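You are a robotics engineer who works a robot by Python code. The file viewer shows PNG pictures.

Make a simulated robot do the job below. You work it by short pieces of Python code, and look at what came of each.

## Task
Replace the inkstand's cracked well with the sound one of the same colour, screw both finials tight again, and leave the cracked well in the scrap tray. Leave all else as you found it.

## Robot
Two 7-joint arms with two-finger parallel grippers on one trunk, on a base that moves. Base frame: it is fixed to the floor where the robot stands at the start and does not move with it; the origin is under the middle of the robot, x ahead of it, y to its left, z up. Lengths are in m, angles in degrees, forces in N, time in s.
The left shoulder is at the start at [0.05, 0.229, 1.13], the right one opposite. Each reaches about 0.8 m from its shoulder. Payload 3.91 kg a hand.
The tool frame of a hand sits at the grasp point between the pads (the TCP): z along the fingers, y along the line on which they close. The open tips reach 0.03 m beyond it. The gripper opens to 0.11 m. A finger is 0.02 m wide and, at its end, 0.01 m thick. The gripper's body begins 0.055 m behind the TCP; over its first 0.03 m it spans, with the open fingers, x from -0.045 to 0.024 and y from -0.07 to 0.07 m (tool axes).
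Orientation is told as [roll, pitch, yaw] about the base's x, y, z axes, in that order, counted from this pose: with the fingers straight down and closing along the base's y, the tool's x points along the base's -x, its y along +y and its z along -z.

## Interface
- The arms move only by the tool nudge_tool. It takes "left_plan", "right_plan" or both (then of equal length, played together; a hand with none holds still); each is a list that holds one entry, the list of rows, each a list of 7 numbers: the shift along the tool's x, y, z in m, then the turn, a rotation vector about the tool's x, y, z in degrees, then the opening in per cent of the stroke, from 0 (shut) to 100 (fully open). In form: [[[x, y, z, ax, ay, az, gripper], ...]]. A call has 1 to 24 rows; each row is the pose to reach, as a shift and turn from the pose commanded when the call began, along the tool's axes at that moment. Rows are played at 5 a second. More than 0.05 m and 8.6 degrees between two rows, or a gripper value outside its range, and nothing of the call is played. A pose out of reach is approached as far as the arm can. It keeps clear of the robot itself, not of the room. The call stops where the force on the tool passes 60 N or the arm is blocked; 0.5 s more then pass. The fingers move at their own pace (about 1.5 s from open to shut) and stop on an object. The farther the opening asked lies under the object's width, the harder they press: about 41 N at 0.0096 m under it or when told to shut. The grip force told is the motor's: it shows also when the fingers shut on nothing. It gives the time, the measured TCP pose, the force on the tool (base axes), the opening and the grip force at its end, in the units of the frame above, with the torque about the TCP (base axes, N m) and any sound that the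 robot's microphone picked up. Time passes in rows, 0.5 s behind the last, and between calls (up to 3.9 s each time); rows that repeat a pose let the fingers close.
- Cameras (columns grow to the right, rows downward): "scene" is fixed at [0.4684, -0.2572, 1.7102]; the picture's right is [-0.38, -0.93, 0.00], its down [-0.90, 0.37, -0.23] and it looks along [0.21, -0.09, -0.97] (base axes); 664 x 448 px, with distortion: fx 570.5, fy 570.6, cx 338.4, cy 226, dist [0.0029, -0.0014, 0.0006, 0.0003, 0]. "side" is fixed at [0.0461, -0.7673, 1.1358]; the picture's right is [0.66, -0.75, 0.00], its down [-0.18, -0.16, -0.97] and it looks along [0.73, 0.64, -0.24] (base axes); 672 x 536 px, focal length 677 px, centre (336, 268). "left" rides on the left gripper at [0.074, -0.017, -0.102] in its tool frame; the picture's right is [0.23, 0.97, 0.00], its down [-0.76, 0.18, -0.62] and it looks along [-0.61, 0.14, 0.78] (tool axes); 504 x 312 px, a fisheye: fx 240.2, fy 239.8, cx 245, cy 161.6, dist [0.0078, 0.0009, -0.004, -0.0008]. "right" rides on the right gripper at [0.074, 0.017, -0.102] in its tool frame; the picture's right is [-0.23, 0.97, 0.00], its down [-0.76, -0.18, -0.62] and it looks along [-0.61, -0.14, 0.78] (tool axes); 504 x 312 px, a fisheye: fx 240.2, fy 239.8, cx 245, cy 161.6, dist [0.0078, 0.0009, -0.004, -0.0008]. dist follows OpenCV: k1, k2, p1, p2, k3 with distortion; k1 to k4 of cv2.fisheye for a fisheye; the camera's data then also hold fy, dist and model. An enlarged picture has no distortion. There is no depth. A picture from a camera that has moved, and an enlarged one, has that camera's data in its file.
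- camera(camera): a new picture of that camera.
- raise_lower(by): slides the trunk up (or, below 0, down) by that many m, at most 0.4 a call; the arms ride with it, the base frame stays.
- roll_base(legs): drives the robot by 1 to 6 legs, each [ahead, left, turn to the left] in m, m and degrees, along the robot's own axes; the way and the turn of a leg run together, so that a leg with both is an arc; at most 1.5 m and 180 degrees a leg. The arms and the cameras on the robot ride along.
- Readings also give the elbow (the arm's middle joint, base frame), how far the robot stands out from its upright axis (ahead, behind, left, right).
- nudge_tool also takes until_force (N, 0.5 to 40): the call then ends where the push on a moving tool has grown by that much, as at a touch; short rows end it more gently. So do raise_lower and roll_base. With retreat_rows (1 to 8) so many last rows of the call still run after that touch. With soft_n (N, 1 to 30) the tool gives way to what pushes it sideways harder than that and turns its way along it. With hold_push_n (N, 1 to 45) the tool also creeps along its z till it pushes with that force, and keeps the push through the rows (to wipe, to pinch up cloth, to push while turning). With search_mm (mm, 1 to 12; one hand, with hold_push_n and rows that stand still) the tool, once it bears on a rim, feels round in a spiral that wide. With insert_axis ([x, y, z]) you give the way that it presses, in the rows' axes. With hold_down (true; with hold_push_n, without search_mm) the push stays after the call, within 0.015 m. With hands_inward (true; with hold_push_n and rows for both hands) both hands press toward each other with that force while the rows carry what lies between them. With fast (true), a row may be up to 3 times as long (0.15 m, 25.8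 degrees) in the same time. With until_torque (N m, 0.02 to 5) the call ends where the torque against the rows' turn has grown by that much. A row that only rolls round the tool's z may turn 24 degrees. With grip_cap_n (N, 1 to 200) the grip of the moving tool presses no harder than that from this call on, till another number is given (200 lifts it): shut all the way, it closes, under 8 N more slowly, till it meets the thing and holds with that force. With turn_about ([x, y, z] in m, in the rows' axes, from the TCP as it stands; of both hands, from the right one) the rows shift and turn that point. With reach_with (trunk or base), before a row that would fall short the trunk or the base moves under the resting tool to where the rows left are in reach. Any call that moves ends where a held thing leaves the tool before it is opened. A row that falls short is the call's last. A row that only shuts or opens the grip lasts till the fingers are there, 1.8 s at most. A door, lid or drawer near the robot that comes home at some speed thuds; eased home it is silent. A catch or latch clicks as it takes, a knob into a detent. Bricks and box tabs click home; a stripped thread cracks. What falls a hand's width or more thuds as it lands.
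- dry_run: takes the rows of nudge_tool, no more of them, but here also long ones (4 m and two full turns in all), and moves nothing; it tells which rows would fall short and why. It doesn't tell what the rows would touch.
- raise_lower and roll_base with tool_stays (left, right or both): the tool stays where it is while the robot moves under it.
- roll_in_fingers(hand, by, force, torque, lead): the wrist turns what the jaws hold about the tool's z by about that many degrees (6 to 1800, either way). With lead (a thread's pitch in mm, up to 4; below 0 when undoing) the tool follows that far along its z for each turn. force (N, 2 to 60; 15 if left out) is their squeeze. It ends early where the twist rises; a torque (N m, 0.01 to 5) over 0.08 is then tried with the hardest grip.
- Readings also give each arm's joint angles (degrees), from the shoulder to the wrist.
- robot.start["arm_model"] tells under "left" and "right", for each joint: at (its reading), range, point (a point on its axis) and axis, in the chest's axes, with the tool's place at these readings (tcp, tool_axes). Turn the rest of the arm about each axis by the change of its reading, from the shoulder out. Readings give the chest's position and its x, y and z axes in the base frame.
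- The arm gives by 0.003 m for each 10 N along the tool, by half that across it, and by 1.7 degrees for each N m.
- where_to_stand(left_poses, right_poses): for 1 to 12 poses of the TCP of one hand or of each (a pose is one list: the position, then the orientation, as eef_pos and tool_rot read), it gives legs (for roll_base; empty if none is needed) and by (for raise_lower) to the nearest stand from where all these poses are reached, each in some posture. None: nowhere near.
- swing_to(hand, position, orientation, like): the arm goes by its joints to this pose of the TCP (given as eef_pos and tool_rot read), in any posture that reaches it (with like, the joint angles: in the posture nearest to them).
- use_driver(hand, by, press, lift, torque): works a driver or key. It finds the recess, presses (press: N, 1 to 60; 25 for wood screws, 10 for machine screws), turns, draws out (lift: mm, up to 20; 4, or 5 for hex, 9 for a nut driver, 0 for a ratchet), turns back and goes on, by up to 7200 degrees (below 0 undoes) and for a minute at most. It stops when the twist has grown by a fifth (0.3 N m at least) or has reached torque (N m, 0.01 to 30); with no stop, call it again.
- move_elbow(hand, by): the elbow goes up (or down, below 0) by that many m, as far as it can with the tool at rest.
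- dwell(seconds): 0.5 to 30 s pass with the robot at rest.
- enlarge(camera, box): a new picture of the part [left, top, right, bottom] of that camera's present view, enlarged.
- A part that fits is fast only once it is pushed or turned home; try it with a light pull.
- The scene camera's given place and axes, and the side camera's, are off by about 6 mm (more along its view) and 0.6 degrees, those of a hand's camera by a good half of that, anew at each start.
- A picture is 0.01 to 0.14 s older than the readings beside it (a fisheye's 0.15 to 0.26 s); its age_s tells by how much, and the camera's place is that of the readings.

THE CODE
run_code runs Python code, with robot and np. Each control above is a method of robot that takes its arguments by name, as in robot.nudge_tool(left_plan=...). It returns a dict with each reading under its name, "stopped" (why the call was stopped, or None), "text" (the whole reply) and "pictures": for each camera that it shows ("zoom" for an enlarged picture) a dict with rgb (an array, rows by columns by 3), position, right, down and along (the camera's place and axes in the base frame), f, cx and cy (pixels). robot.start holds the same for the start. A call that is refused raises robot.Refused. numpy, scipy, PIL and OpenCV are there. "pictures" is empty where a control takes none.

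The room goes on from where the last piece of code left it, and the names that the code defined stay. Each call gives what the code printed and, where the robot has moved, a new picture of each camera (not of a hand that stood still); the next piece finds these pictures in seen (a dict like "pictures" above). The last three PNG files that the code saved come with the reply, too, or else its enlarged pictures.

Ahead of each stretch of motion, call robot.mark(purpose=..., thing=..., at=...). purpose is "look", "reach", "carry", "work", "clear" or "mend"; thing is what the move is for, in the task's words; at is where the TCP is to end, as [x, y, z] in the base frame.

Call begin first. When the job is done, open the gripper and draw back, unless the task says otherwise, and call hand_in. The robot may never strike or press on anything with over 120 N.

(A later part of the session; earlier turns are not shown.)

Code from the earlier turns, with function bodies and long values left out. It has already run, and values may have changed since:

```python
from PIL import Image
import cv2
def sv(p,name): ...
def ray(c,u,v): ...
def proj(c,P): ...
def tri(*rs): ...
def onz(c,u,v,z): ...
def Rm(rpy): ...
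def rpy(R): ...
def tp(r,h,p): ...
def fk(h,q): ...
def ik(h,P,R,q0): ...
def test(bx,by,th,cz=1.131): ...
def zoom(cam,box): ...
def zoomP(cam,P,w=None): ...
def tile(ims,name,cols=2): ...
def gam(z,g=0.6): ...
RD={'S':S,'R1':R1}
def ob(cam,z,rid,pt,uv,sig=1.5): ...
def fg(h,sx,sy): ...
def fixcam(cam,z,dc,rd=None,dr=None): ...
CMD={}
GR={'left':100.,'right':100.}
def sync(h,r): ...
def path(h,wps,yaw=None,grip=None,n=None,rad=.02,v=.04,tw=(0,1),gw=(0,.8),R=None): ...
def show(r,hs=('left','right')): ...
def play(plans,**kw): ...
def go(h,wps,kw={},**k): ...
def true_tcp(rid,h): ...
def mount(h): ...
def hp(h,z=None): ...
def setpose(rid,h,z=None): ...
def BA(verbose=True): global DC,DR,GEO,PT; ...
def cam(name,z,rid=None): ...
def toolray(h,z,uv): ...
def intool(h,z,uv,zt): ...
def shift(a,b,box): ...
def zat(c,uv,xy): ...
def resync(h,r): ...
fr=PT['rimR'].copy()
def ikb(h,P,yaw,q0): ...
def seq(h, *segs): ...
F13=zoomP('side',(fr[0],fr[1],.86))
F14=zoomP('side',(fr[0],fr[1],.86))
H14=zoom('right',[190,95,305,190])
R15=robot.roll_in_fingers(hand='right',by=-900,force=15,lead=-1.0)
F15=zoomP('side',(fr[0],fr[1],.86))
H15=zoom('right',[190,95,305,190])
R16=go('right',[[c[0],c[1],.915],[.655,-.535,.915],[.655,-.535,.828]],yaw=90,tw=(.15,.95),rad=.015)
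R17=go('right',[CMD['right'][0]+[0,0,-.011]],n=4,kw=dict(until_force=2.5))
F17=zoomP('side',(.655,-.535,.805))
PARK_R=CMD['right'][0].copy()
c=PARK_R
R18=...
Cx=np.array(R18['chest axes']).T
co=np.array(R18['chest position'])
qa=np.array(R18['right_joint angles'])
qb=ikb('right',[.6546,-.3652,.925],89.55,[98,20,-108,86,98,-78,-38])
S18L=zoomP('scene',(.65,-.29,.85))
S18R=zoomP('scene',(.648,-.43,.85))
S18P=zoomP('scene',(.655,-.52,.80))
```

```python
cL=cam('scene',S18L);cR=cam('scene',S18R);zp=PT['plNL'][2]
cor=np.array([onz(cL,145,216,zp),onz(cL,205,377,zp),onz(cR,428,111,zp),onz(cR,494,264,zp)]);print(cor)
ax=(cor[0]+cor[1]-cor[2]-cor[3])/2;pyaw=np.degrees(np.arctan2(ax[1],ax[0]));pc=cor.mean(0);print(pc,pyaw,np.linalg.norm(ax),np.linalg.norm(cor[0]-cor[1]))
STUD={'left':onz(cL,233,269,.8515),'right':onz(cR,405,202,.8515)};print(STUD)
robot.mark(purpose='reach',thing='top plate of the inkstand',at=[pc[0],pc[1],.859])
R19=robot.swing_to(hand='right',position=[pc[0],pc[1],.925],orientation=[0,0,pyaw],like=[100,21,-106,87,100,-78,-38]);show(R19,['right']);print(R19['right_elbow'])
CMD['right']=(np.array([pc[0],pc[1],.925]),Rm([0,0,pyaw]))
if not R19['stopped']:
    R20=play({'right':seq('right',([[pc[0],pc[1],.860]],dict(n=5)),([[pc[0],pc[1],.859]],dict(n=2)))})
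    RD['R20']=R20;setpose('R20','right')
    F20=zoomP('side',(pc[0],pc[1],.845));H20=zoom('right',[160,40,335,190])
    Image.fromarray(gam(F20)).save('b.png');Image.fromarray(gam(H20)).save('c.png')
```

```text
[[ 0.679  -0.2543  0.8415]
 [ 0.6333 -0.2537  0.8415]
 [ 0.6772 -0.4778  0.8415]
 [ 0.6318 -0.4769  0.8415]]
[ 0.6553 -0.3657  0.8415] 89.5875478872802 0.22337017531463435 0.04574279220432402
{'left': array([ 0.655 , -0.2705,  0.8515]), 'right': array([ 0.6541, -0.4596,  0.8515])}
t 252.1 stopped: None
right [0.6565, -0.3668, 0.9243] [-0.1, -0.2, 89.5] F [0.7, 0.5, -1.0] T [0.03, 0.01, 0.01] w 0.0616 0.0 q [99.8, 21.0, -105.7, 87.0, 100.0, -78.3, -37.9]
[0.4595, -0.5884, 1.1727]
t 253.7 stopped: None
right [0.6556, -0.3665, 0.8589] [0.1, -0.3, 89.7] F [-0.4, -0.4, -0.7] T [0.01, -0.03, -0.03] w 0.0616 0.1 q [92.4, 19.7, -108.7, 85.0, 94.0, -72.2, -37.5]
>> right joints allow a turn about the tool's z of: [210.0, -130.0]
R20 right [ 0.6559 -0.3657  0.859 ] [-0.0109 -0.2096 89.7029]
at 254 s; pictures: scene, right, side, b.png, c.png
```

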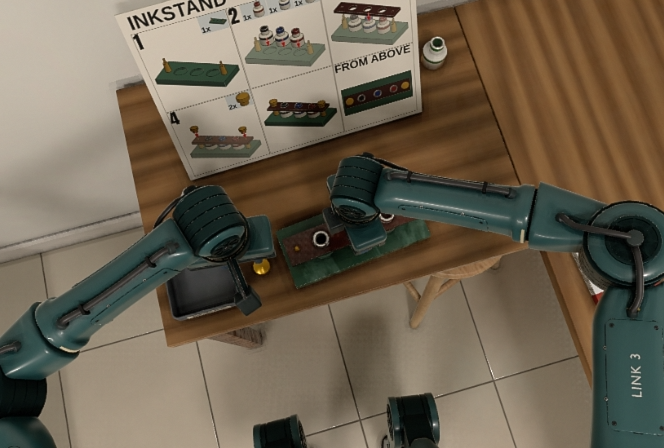

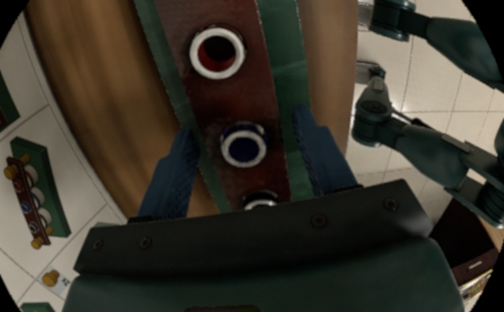

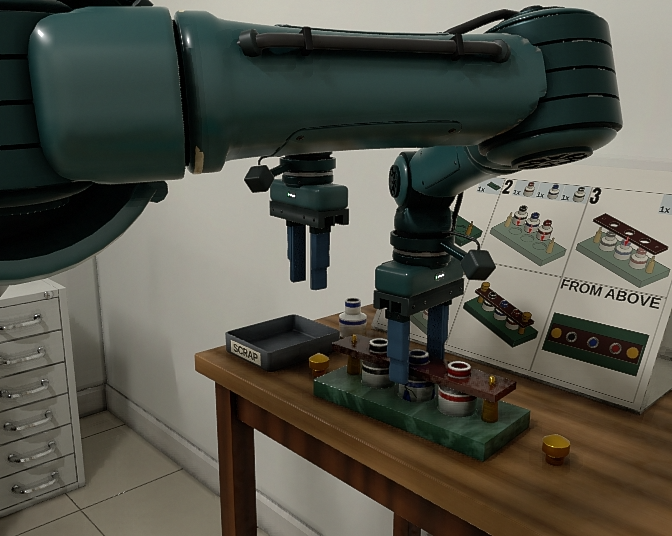

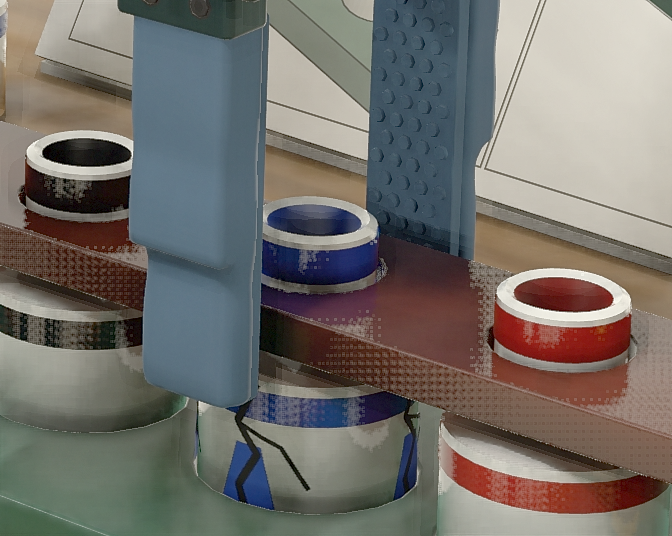

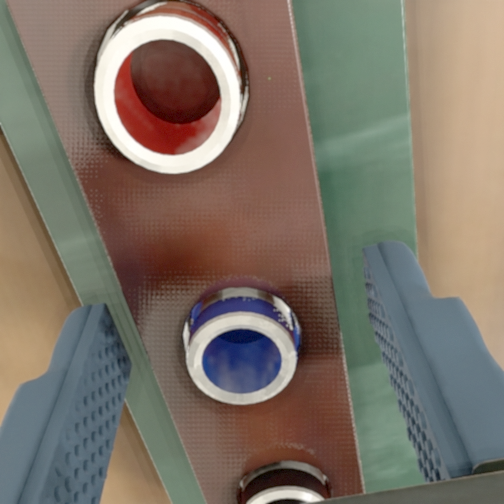

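```python
zt=.859-.8415
for uv in ((22,40),(92,222),(196,480),(291,10),(322,215),(361,485)): print(intool('right',H20,uv,zt)*1000)
print('blue',intool('right',H20,(241.5,359),.859-.8514)*1000,'red',intool('right',H20,(168,94),.859-.8514)*1000)
for uv in ((105,303),(132,365),(362,248)): print(intool('right',H20,uv,.03)*1000)
def edge(z,p,q,w=6,n=25):
    g=cv2.GaussianBlur(z['rgb'].astype(np.float32),(0,0),.8);s=g[...,0]-g[...,1]
    from scipy.ndimage import map_coordinates as mc
    p,q=np.array(p,float),np.array(q,float);d=(q-p)/np.linalg.norm(q-p);nn=np.array([d[1],-d[0]]);out=[]
    for t in np.linspace(0,1,n):
        o=np.arange(-w,w+.01,.25);P=p+(q-p)*t+o[:,None]*nn;v=mc(s,[P[:,1],P[:,0]],order=1);k=np.abs(np.gradient(v)).argmax();out.append(P[k])
    return np.array(out)
for p,q in (((12,15),(200,490)),((291,10),(361,485))):
    E=np.array([intool('right',H20,uv,zt) for uv in edge(H20,p,q)]);k=np.polyfit(E[:,0],E[:,1],1);print(np.degrees(k[0]),k[1]*1000,np.std(E[:,1]-np.polyval(k,E[:,0]))*1000)
```

```text
[ 67.8752 -22.2716  17.5   ]
[ 34.5846 -22.9198  17.5   ]
[-44.0607 -23.1273  17.5   ]
[61.7588 23.41   17.5   ]
[25.2986 23.2475 17.5   ]
[-57.0722  22.3679  17.5   ]
blue [0.8852 0.6332 7.6   ] red [55.9274  1.0364  7.6   ]
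[  9.746  -32.0232  30.    ]
[ -9.817  -31.9279  30.    ]
[ 9.853  31.7692 30.    ]
0.31099487476735166 -22.739868697520226 0.07271959136515402
0.30052383510606756 23.361570251197076 0.05300185994106765
at 254 s; pictures: none, as the robot has not moved
```

```python
t=CMD['right'][0]+[-.0003,0,0]
R21=play({'right':seq('right',([t],dict(n=2,grip=43,yaw=pyaw-.2,gw=(0,1))),([t],dict(n=3,grip=36,gw=(0,.6))))})
print(R21.get('right_mean force'),hp('right')[0],rpy(hp('right')[1]))
PLATE=(CMD['right'][0].copy(),CMD['right'][1].copy())
bx={'L':(.655,-.285,.845),'R':(.654,-.445,.845),'M':(pc[0],pc[1],.845)}
G21={k:zoomP('side',P) for k,P in bx.items()};H21=zoom('right',[160,40,335,190]);H21b=zoom('right',[140,0,280,80]);S21L=zoomP('scene',(.65,-.29,.85));S21R=zoomP('scene',(.648,-.43,.85))
tile([gam(G21['L']),gam(G21['R'])],'a.png');tile([S21L,S21R],'b.png');tile([gam(H20),gam(H21)],'c.png')
print(shift(S18L,S21L,(130,200,260,390)),shift(S18L,S21L,(90,150,140,210)))
```

```text
t 254.9 stopped: None
right [0.6556, -0.3665, 0.8587] [-0.1, -0.2, 89.2] F [-0.3, -0.6, -0.4] T [0.0, 0.03, -0.02] w 0.0454 22.8 q [92.3, 19.8, -108.7, 85.0, 94.0, -72.2, -37.0]
>> right joints allow a turn about the tool's z of: [210.0, -130.0]
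[0.25, -0.2, 0.26] [ 0.6552 -0.3649  0.8568] [ 0.0092 -0.2533 89.2789]
(0, 0, 0.95) (0, 0, 0.991)
at 255 s; pictures: scene, right, side, a.png, b.png, c.png
```

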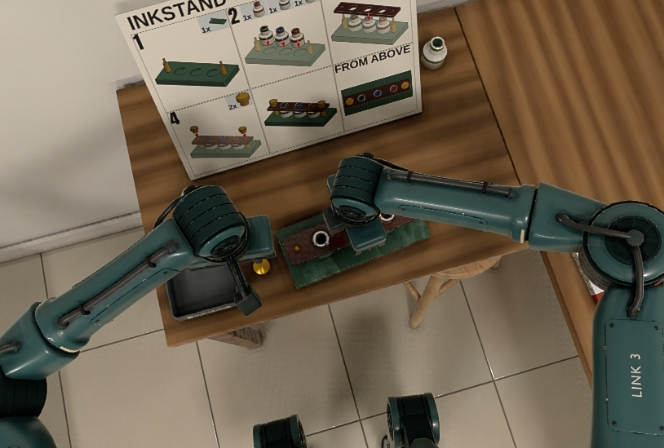

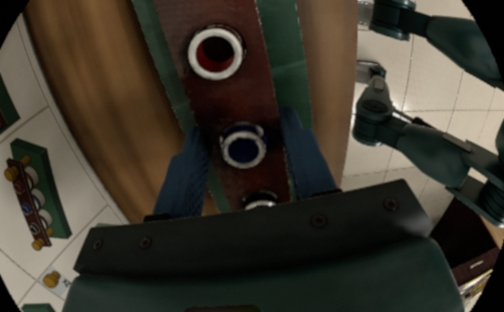

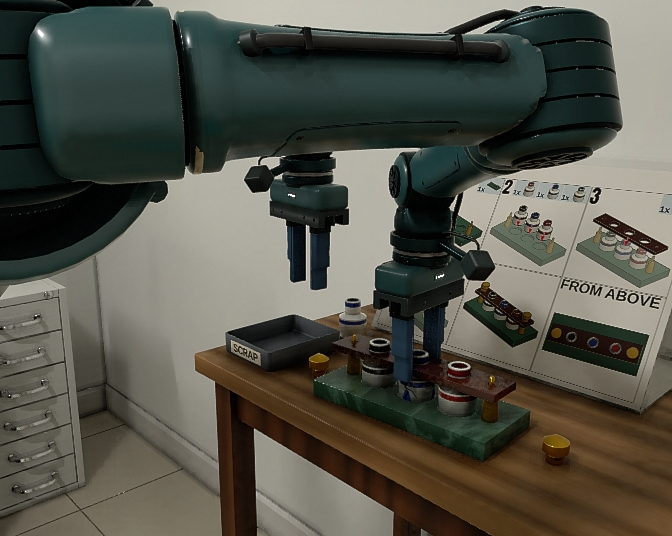

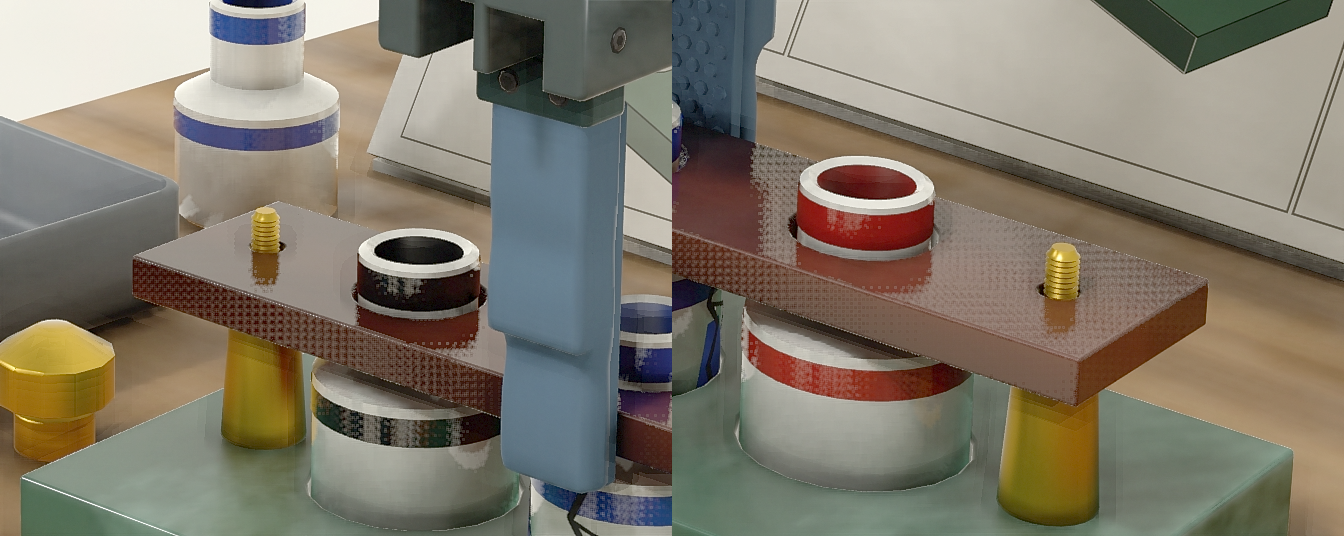

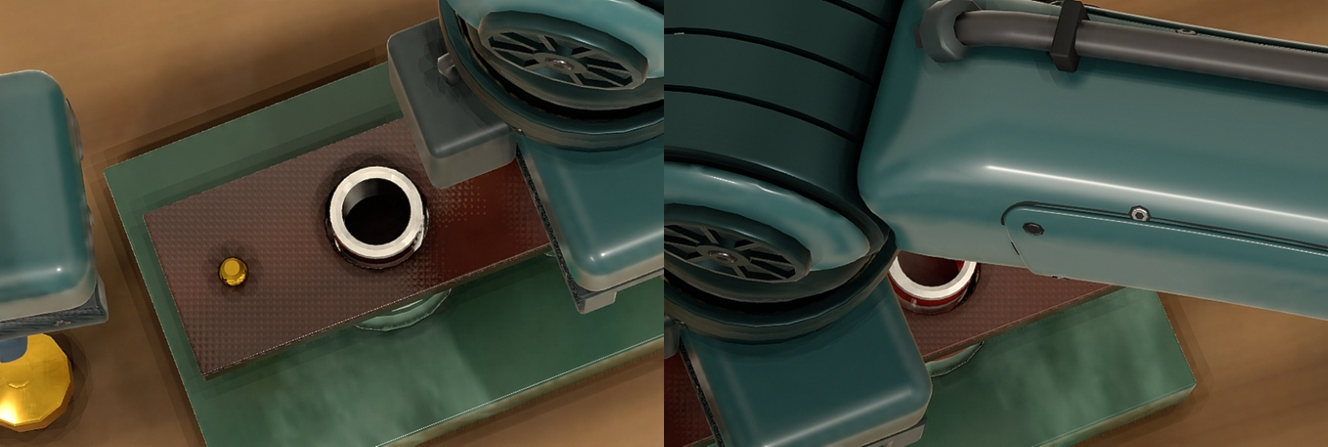

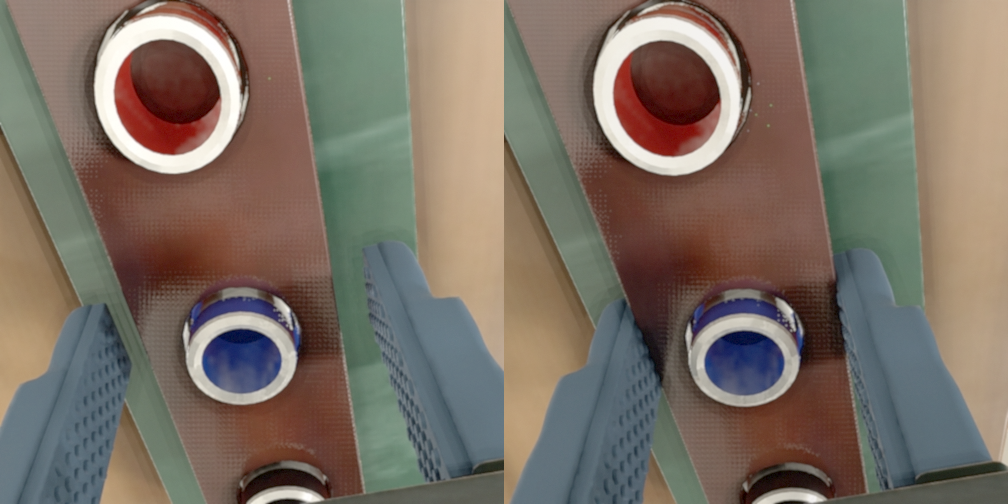

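```python
robot.mark(purpose='carry',thing='top plate of the inkstand',at=[.655,-.60,.90])
R22=go('right',[CMD['right'][0]+[0,0,.024]],n=5,kw=dict(until_force=5))
G22={k:zoomP('side',np.array(P)+[0,0,.01]) for k,P in bx.items()};H22=zoom('right',[160,40,335,190]);S22L=zoomP('scene',(.65,-.29,.85))
tile([gam(G22['L']),gam(G22['R'])],'a.png');sv(S22L,'b.png');tile([gam(H21),gam(H22)],'c.png')
```

```text
t 256.5 stopped: None
right [0.6554, -0.3662, 0.8833] [-0.1, -0.2, 89.2] F [0.7, 0.6, 0.0] T [-0.01, 0.0, 0.01] w 0.0454 22.8 q [94.4, 20.4, -107.1, 86.2, 95.4, -74.7, -36.8]
>> right joints allow a turn about the tool's z of: [210.0, -130.0]
at 256 s; pictures: scene, right, side, a.png, b.png, c.png
```

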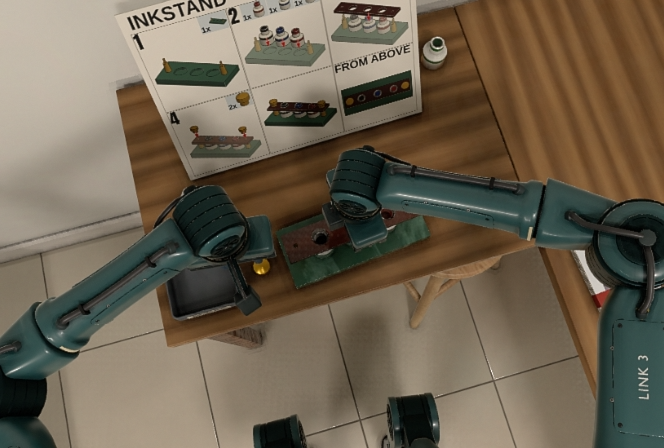

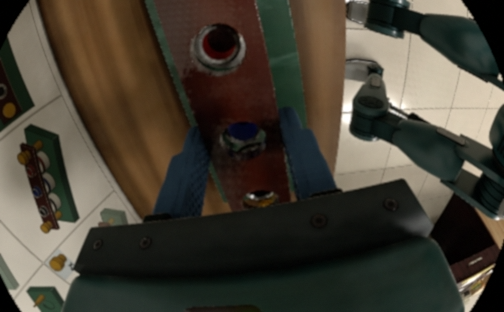

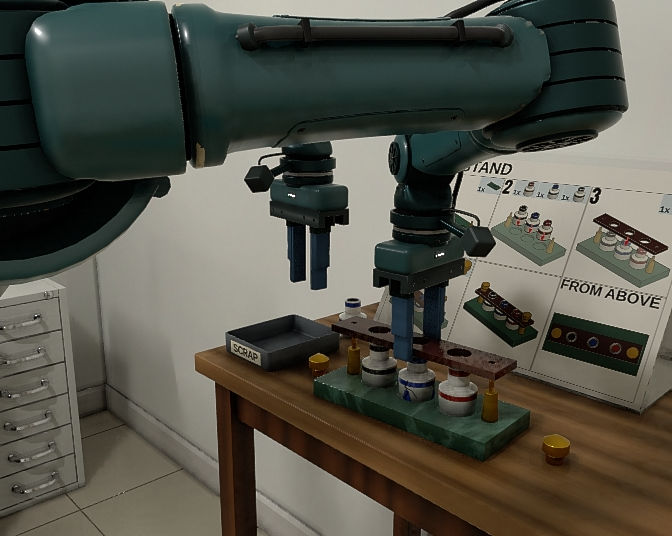

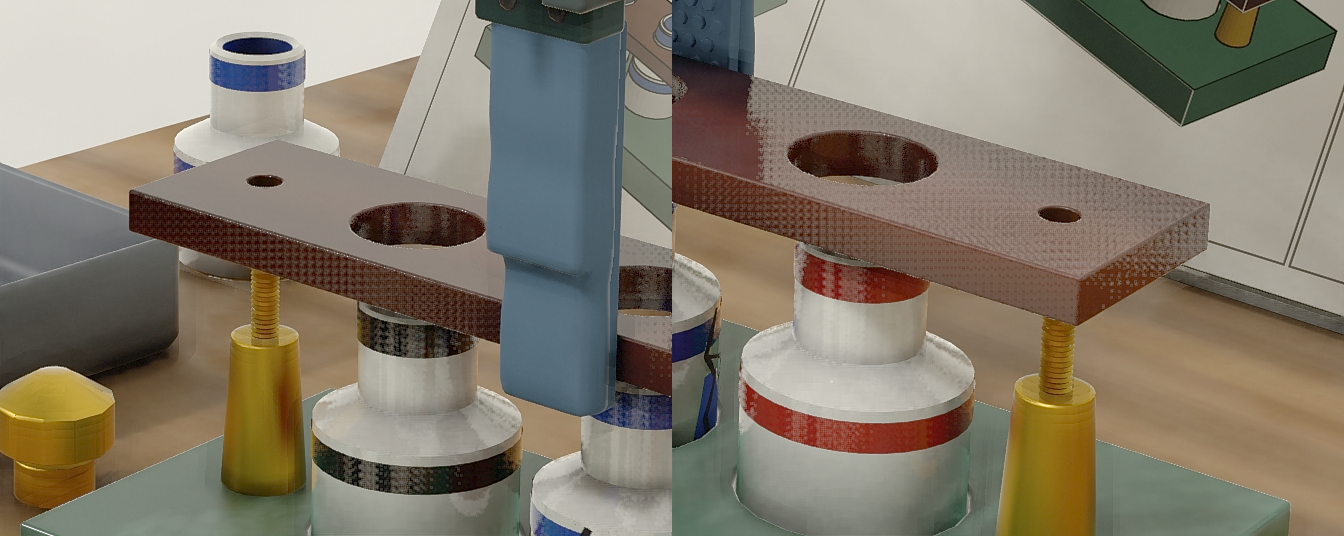

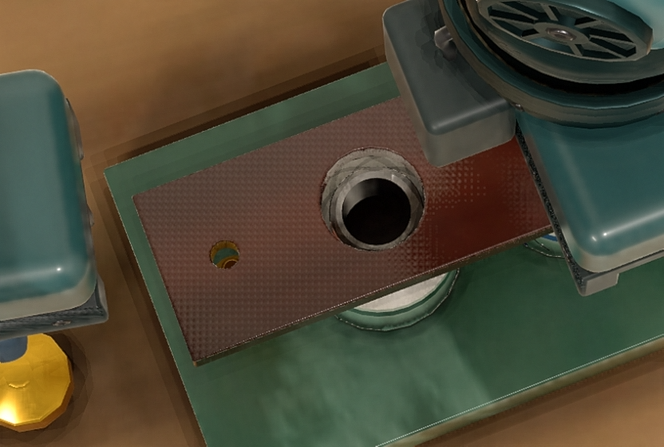

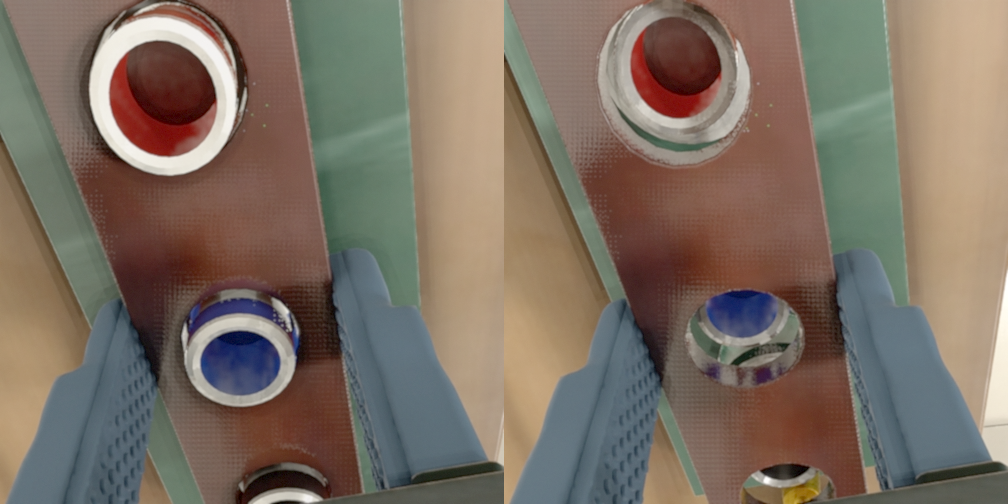

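```python
ABOVE=(CMD['right'][0].copy(),CMD['right'][1].copy());c=ABOVE[0];W=PT['blue'].copy()
pr=path('right',[[c[0],c[1],.905],[.655,-.60,.905]],rad=.02)
l0=CMD['left'][0]
pl=seq('left',([l0],dict(n=4)),([[W[0],W[1],.93],[W[0],W[1],.866]],dict(grip=38,yaw=-12,rad=.035)),([[W[0],W[1],.865]],dict(n=2)))
print(len(pr[0]),len(pl[0]))
N=len(pl[0]);print(robot.dry_run(left_plan=[pl[0]],right_plan=[pr[0]+[pr[0][-1]]*(N-len(pr[0]))])['text'])
robot.mark(purpose='reach',thing='cracked well',at=[W[0],W[1],.865])
R23=play({'left':pl,'right':pr});print(R23['right_elbow'])
RD['R23']=R23;setpose('R23','left')
F23=zoomP('side',(W[0],W[1],.835));H23=zoom('left',[190,95,305,190])
Image.fromarray(gam(F23)).save('b.png');Image.fromarray(gam(H23)).save('c.png')
```

```text
9 14
every row is in reach
t 259.4 stopped: None
left [0.6544, -0.3653, 0.8651] [0.3, 0.3, -12.1] F [0.1, 1.1, 0.0] T [0.0, 0.01, 0.0] w 0.0407 0.1 q [74.4, -1.9, -80.8, 65.3, 71.9, -92.4, 65.7]
right [0.6556, -0.5998, 0.906] [0.0, 0.2, 89.1] F [-0.4, 0.5, -0.5] T [0.01, 0.02, 0.03] w 0.0454 22.7 q [98.0, 45.1, -109.3, 79.4, 98.1, -77.9, -68.8]
>> left joints allow a turn about the tool's z of: [240.0, -110.0] | right joints allow a turn about the tool's z of: [240.0, -100.0]
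[0.3715, -0.6853, 1.1573]
R23 left [ 0.6529 -0.3647  0.8636] [  0.2418   0.191  -12.006 ]
at 259 s; pictures: scene, right, left, side, b.png, c.png
```

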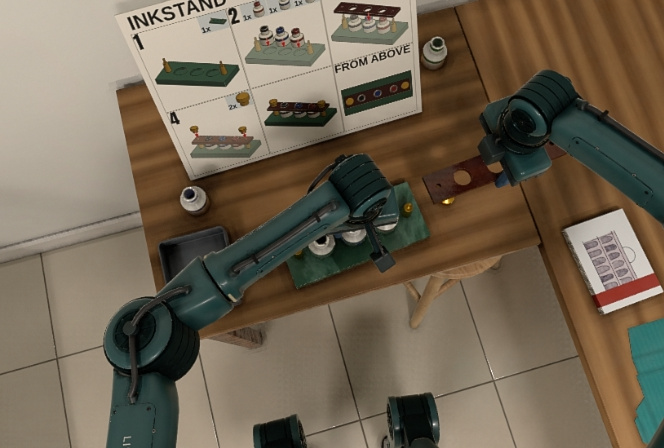

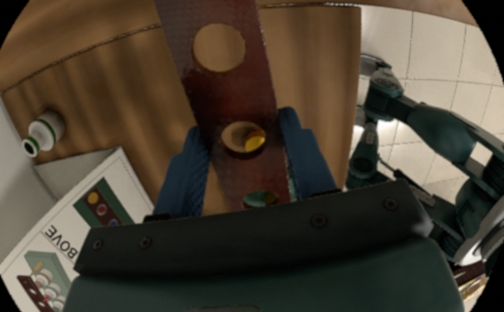

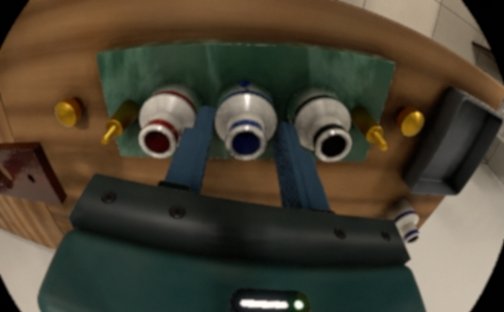

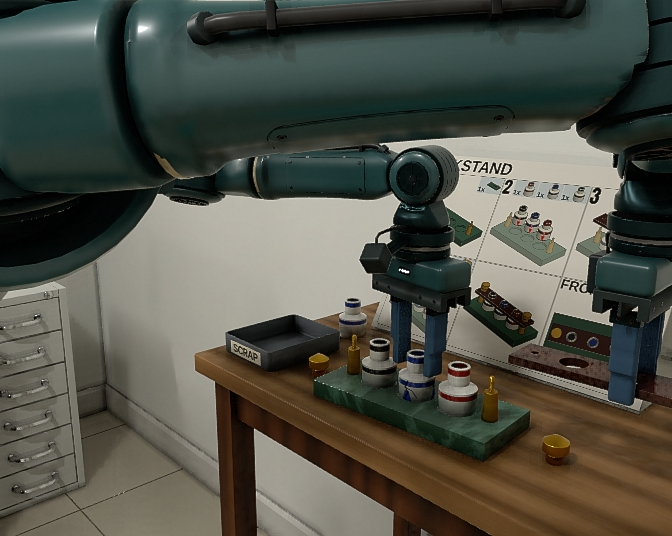

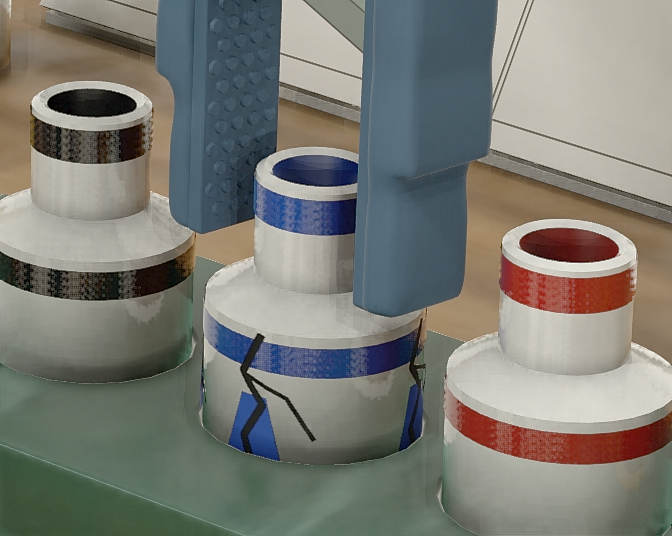

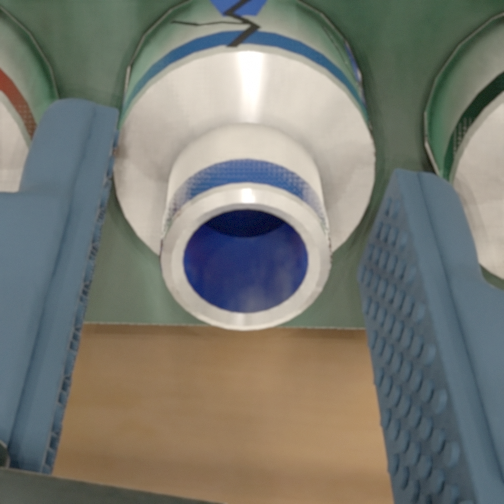

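```python
e=intool('left',H23,(245.5,260),.865-.8514);print(e*1000)
d=CMD['left'][1]@np.array([0,e[1],0]);t=CMD['left'][0]+d
R24=play({'left':seq('left',([t],dict(n=2,grip=25,gw=(0,1))),([t],dict(n=3,grip=18.5,gw=(0,.6))))})
print(R24.get('left_mean force'),hp('left')[0],rpy(hp('left')[1]))
SEAT=(CMD['left'][0].copy(),CMD['left'][1].copy())
F24=zoomP('side',(W[0],W[1],.835));H24=zoom('left',[190,95,305,190]);H24w=zoom('left',[130,30,360,180]);S24=zoomP('scene',(W[0],W[1],.82))
tile([gam(F23),gam(F24)],'a.png');tile([gam(H24),gam(H24w)],'b.png')
SPs=zoomP('scene',(.808,-.143,.82));SPd=zoomP('side',(.808,-.143,.82));tile([SPs,gam(SPd)],'c.png')
```

```text
[-0.9646  0.2751 13.6   ]
t 261.0 stopped: None
left [0.6543, -0.3646, 0.8642] [0.2, 0.3, -12.1] F [-0.2, 0.9, 0.4] T [-0.03, -0.04, 0.01] w 0.0231 9.9 q [74.4, -1.7, -80.7, 65.6, 71.9, -92.5, 65.8]
>> left joints allow a turn about the tool's z of: [240.0, -110.0]
[0.19, -0.18, -0.15] [ 0.6541 -0.3631  0.8644] [  0.2978   0.2284 -12.0845]
at 261 s; pictures: scene, left, side, a.png, b.png, c.png
```

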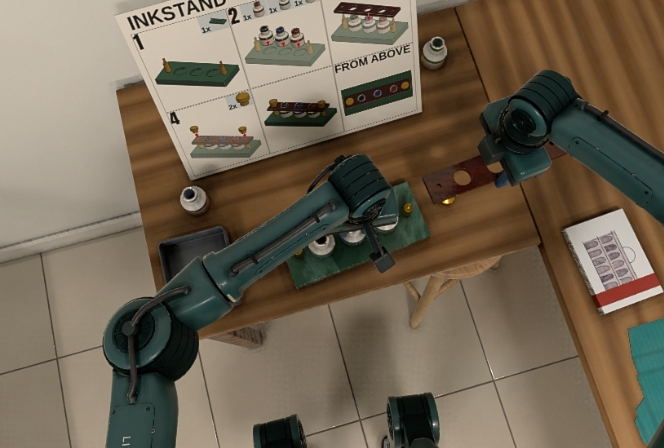

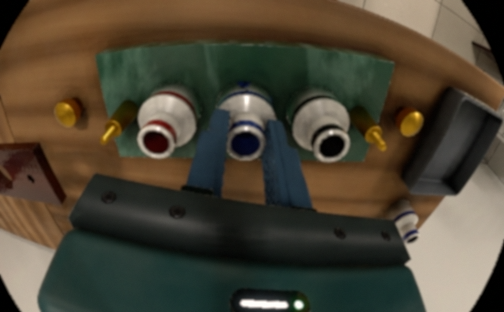

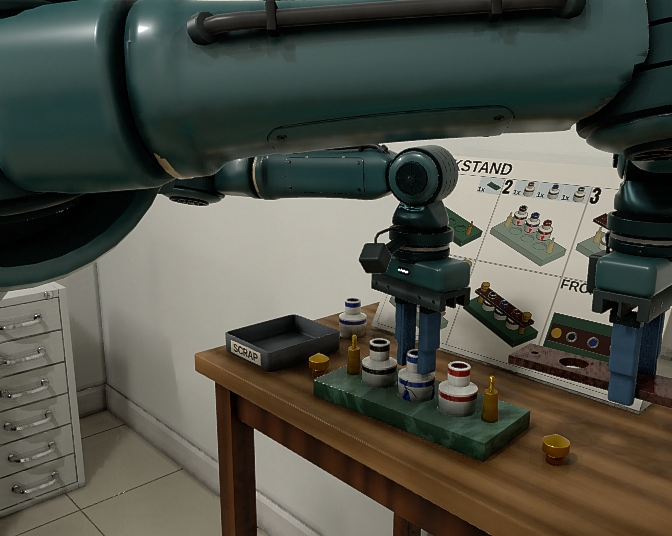

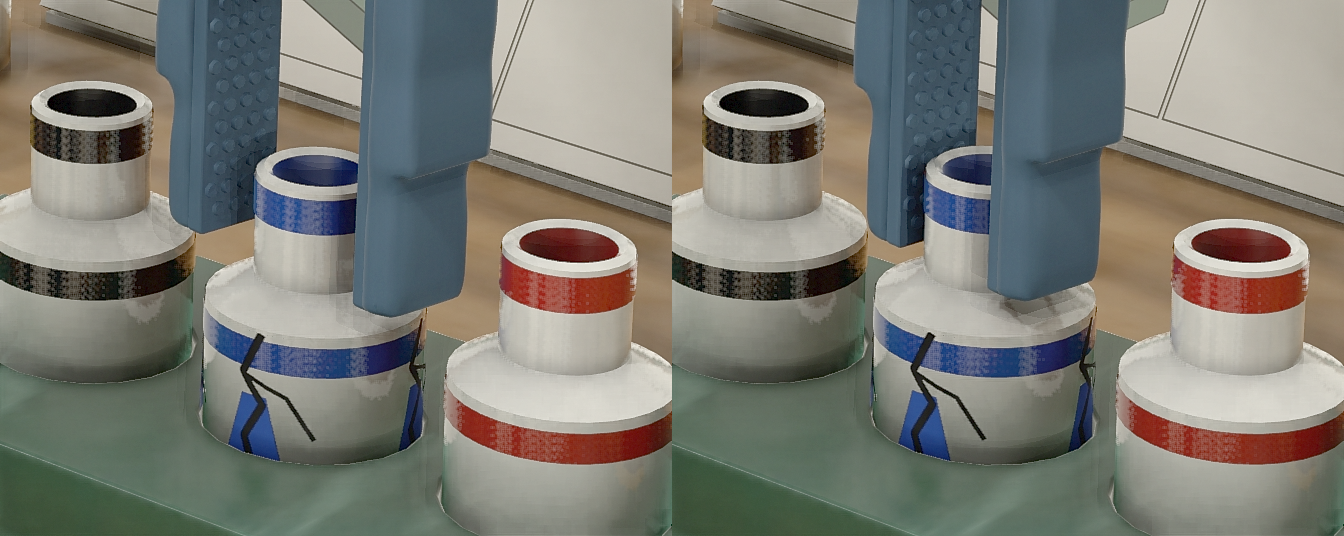

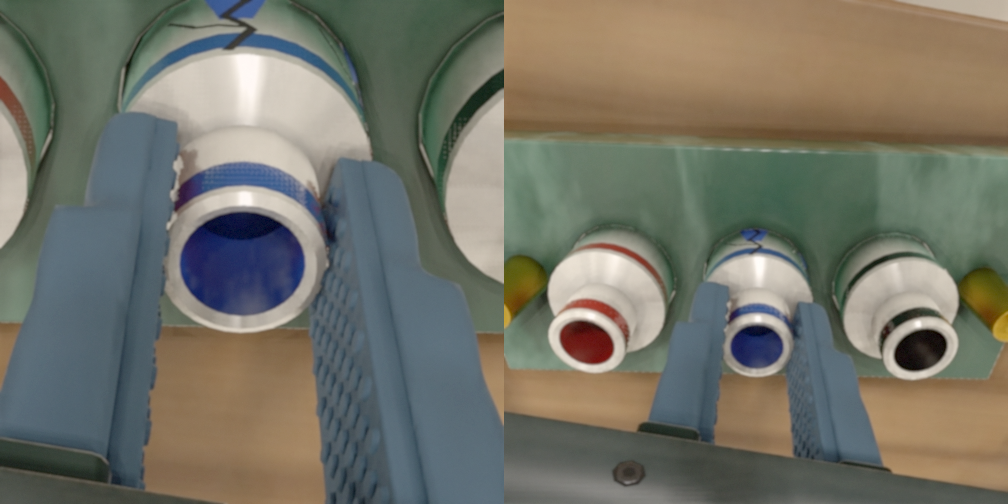

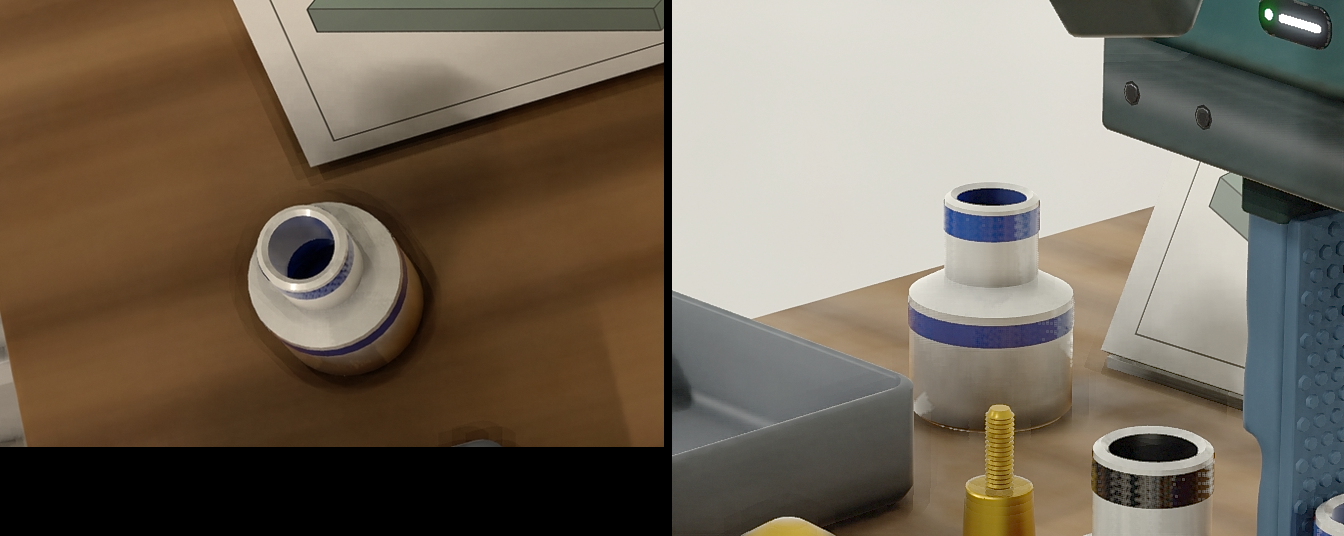

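```python
SP,er=tri(ray(cam('scene',SPs),301.5,247.5),ray(cam('side',SPd),320.5,196));print('spare top',SP,er)
c=CMD['left'][0];T=np.array([.687,-.111])
robot.mark(purpose='carry',thing='cracked well',at=[T[0],T[1],.852])
R25=play({'left':seq('left',([c+[0,0,.008]],dict(n=2,grip=17.5,gw=(0,.5))),([[c[0],c[1],.945],[T[0],T[1],.945],[T[0],T[1],.860]],dict(rad=.025,v=.042)))})
if not R25['stopped']:
    R26=go('left',[CMD['left'][0]+[0,0,-.014]],n=5,kw=dict(until_force=2.5));resync('left',R26)
F26=zoomP('side',(T[0],T[1],.82));Image.fromarray(gam(F26)).save('a.png')
S26=zoomP('scene',(W[0],W[1],.80));F26m=zoomP('side',(W[0],W[1],.82));sv(S26,'b.png');Image.fromarray(gam(F26m)).save('c.png')
```

```text
spare top [ 0.8066 -0.1424  0.8351] [np.float64(0.0006143393877364984), np.float64(0.0006143393877363969)]
t 264.4 stopped: None
left [0.6852, -0.1103, 0.8594] [0.3, 0.3, -12.1] F [0.4, -0.1, -1.3] T [0.01, -0.01, -0.02] w 0.0225 15.7 q [68.2, 42.2, -75.6, 99.0, 74.2, -92.2, 54.6]
>> left joints allow a turn about the tool's z of: [230.0, -120.0]
t 265.8 stopped: stopped in row 4 (left hand): the force on the tool changed by as much as was asked; the commanded pose now lies on the row's line, as far along as the tool got
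left [0.6852, -0.1101, 0.8534] [0.2, 0.3, -12.1] F [0.0, -0.7, 0.0] T [0.0, -0.01, 0.0] w 0.0225 15.5 q [67.6, 42.1, -75.8, 98.6, 73.6, -91.5, 54.4]
>> left joints allow a turn about the tool's z of: [230.0, -120.0] | stopped in row 4 (left hand): the force on the tool changed by as much as was asked; the commanded pose now lies on the row's line, as far along as the tool got
sync left [ 0.6839 -0.1093  0.8531] [  0.2377   0.2282 -12.074 ]
at 266 s; pictures: scene, left, side, a.png, b.png, c.png
```

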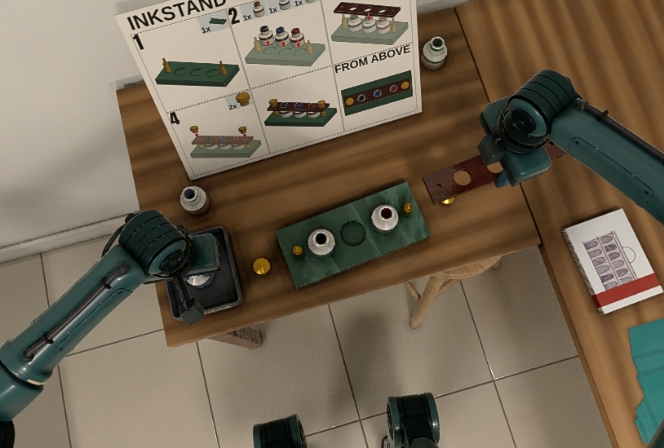

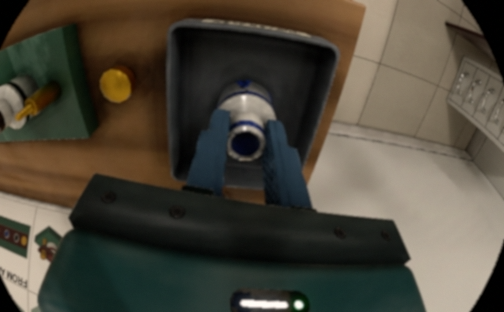

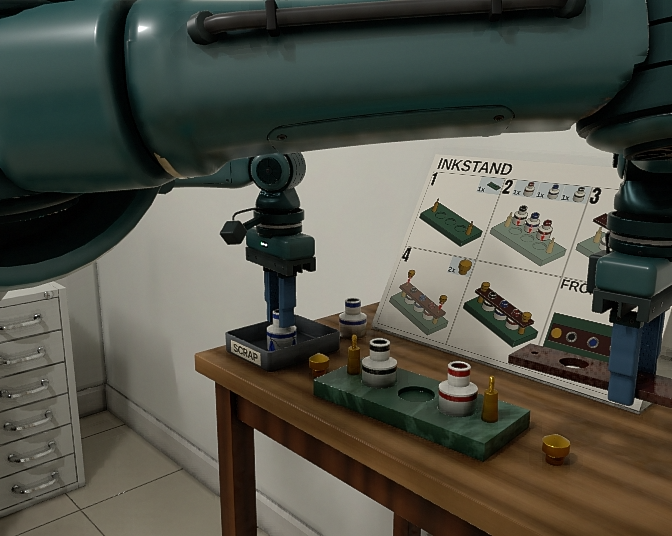

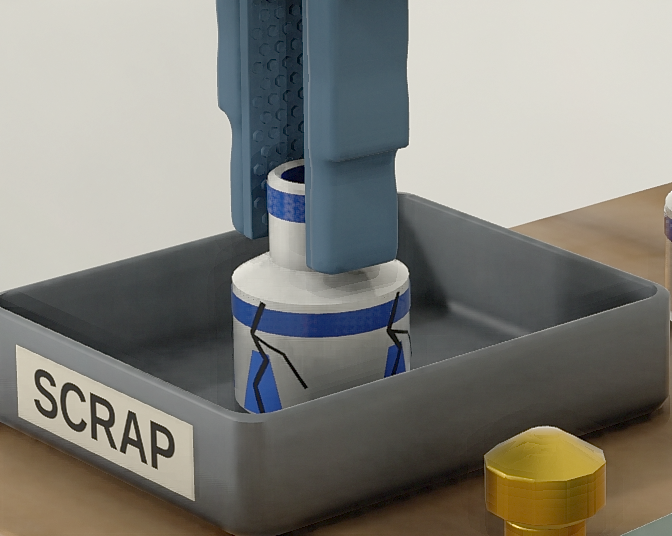

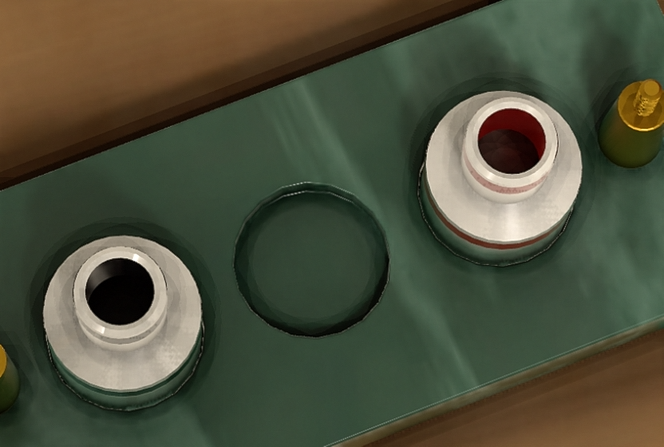

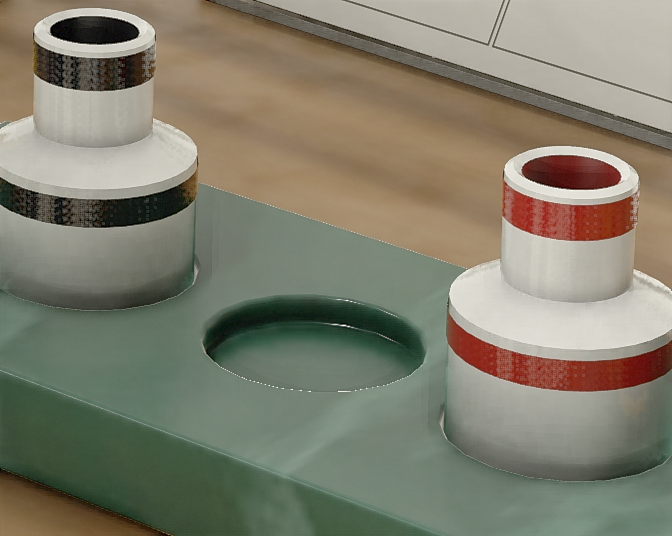

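```python
c=CMD['left'][0];zg=SP[2]+.0136
robot.mark(purpose='reach',thing='sound blue well',at=[SP[0],SP[1],zg])
pl=seq('left',([c],dict(n=2,grip=36,gw=(0,.5))),([[c[0],c[1],.90],[SP[0],SP[1],.90],[SP[0],SP[1],zg+.001]],dict(grip=40,yaw=-12,rad=.022,v=.035)),([[SP[0],SP[1],zg]],dict(n=2)))
print(len(pl[0]),robot.dry_run(left_plan=[pl[0]])['text'])
R27=play({'left':pl});print(hp('left')[0])
F27=zoomP('side',(SP[0],SP[1],.82));H27=zoom('left',[190,95,305,190])
Image.fromarray(gam(F27)).save('b.png');tile([gam(H23),gam(H27)],'c.png')
```

```text
12 every row is in reach
t 268.7 stopped: None
left [0.8092, -0.1426, 0.8495] [0.1, 0.2, -12.1] F [0.4, 0.0, -0.5] T [0.03, -0.01, 0.0] w 0.044 0.1 q [74.3, 22.9, -76.5, 57.5, 73.9, -88.4, 33.3]
>> left joints allow a turn about the tool's z of: [200.0, -140.0]
[ 0.8098 -0.1429  0.8498]
at 269 s; pictures: scene, left, side, b.png, c.png
```

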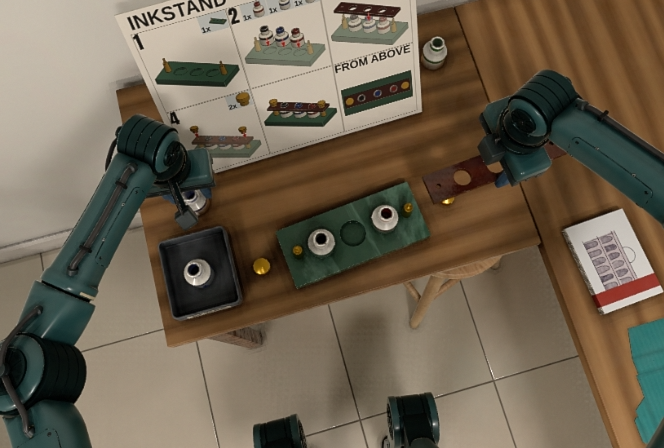

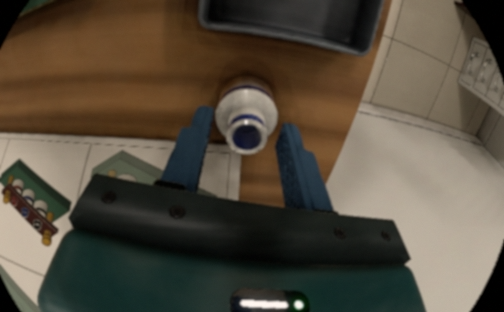

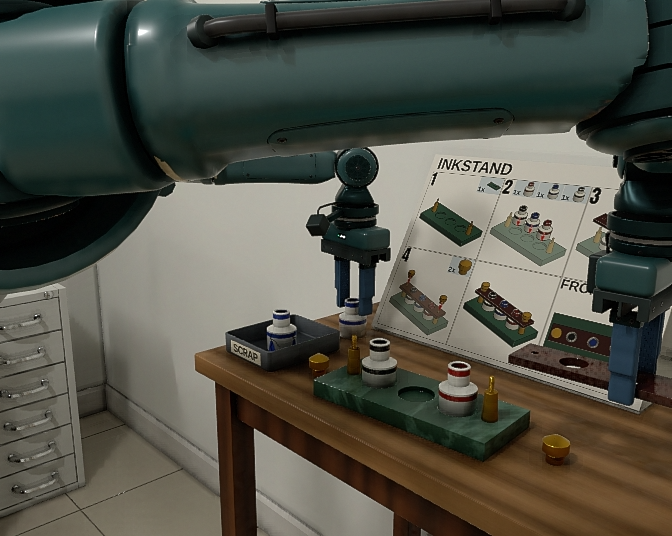

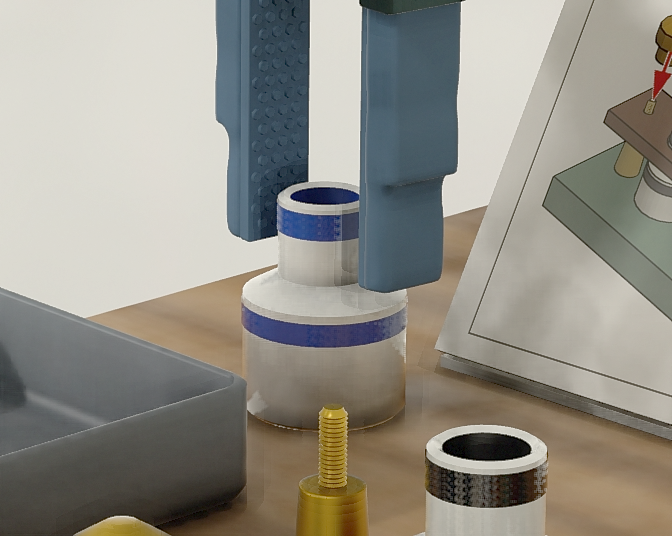

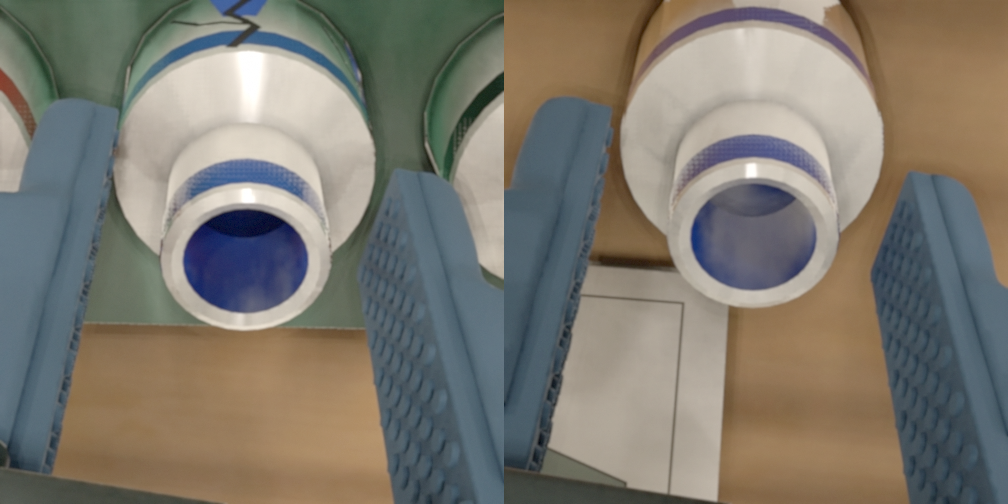

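```python
e0=intool('left',H24,(242.5,263.5),.0132);e=intool('left',H27,(249.5,237),.0143);print(e0*1000,e*1000)
t=CMD['left'][0]+CMD['left'][1]@(e-e0)
R28=play({'left':seq('left',([t],dict(n=2,grip=30,gw=(0,1))),([t],dict(n=4,grip=17.5,gw=(0,.6))))})
print(R28.get('left_mean force'),hp('left')[0],rpy(hp('left')[1]))
F28=zoomP('side',(SP[0],SP[1],.82));H28=zoom('left',[190,95,305,190])
Image.fromarray(gam(F28)).save('b.png');tile([gam(H24),gam(H28)],'c.png');print(shift(H24,H28,(175,180,315,335)))
```

```text
[-1.384  -0.0663 13.2   ] [ 2.5     0.0372 14.3   ]
t 270.3 stopped: None
left [0.806, -0.1429, 0.8482] [0.1, 0.2, -12.1] F [0.2, -0.3, -0.5] T [-0.02, 0.0, 0.03] w 0.0228 14.7 q [73.8, 23.6, -76.4, 59.2, 73.7, -88.4, 34.2]
>> left joints allow a turn about the tool's z of: [200.0, -140.0]
[0.2, -0.12, 0.14] [ 0.8055 -0.1415  0.8456] [  0.1547  -0.0774 -11.9942]
(-1, 8, 0.891)
at 270 s; pictures: scene, left, side, b.png, c.png
```

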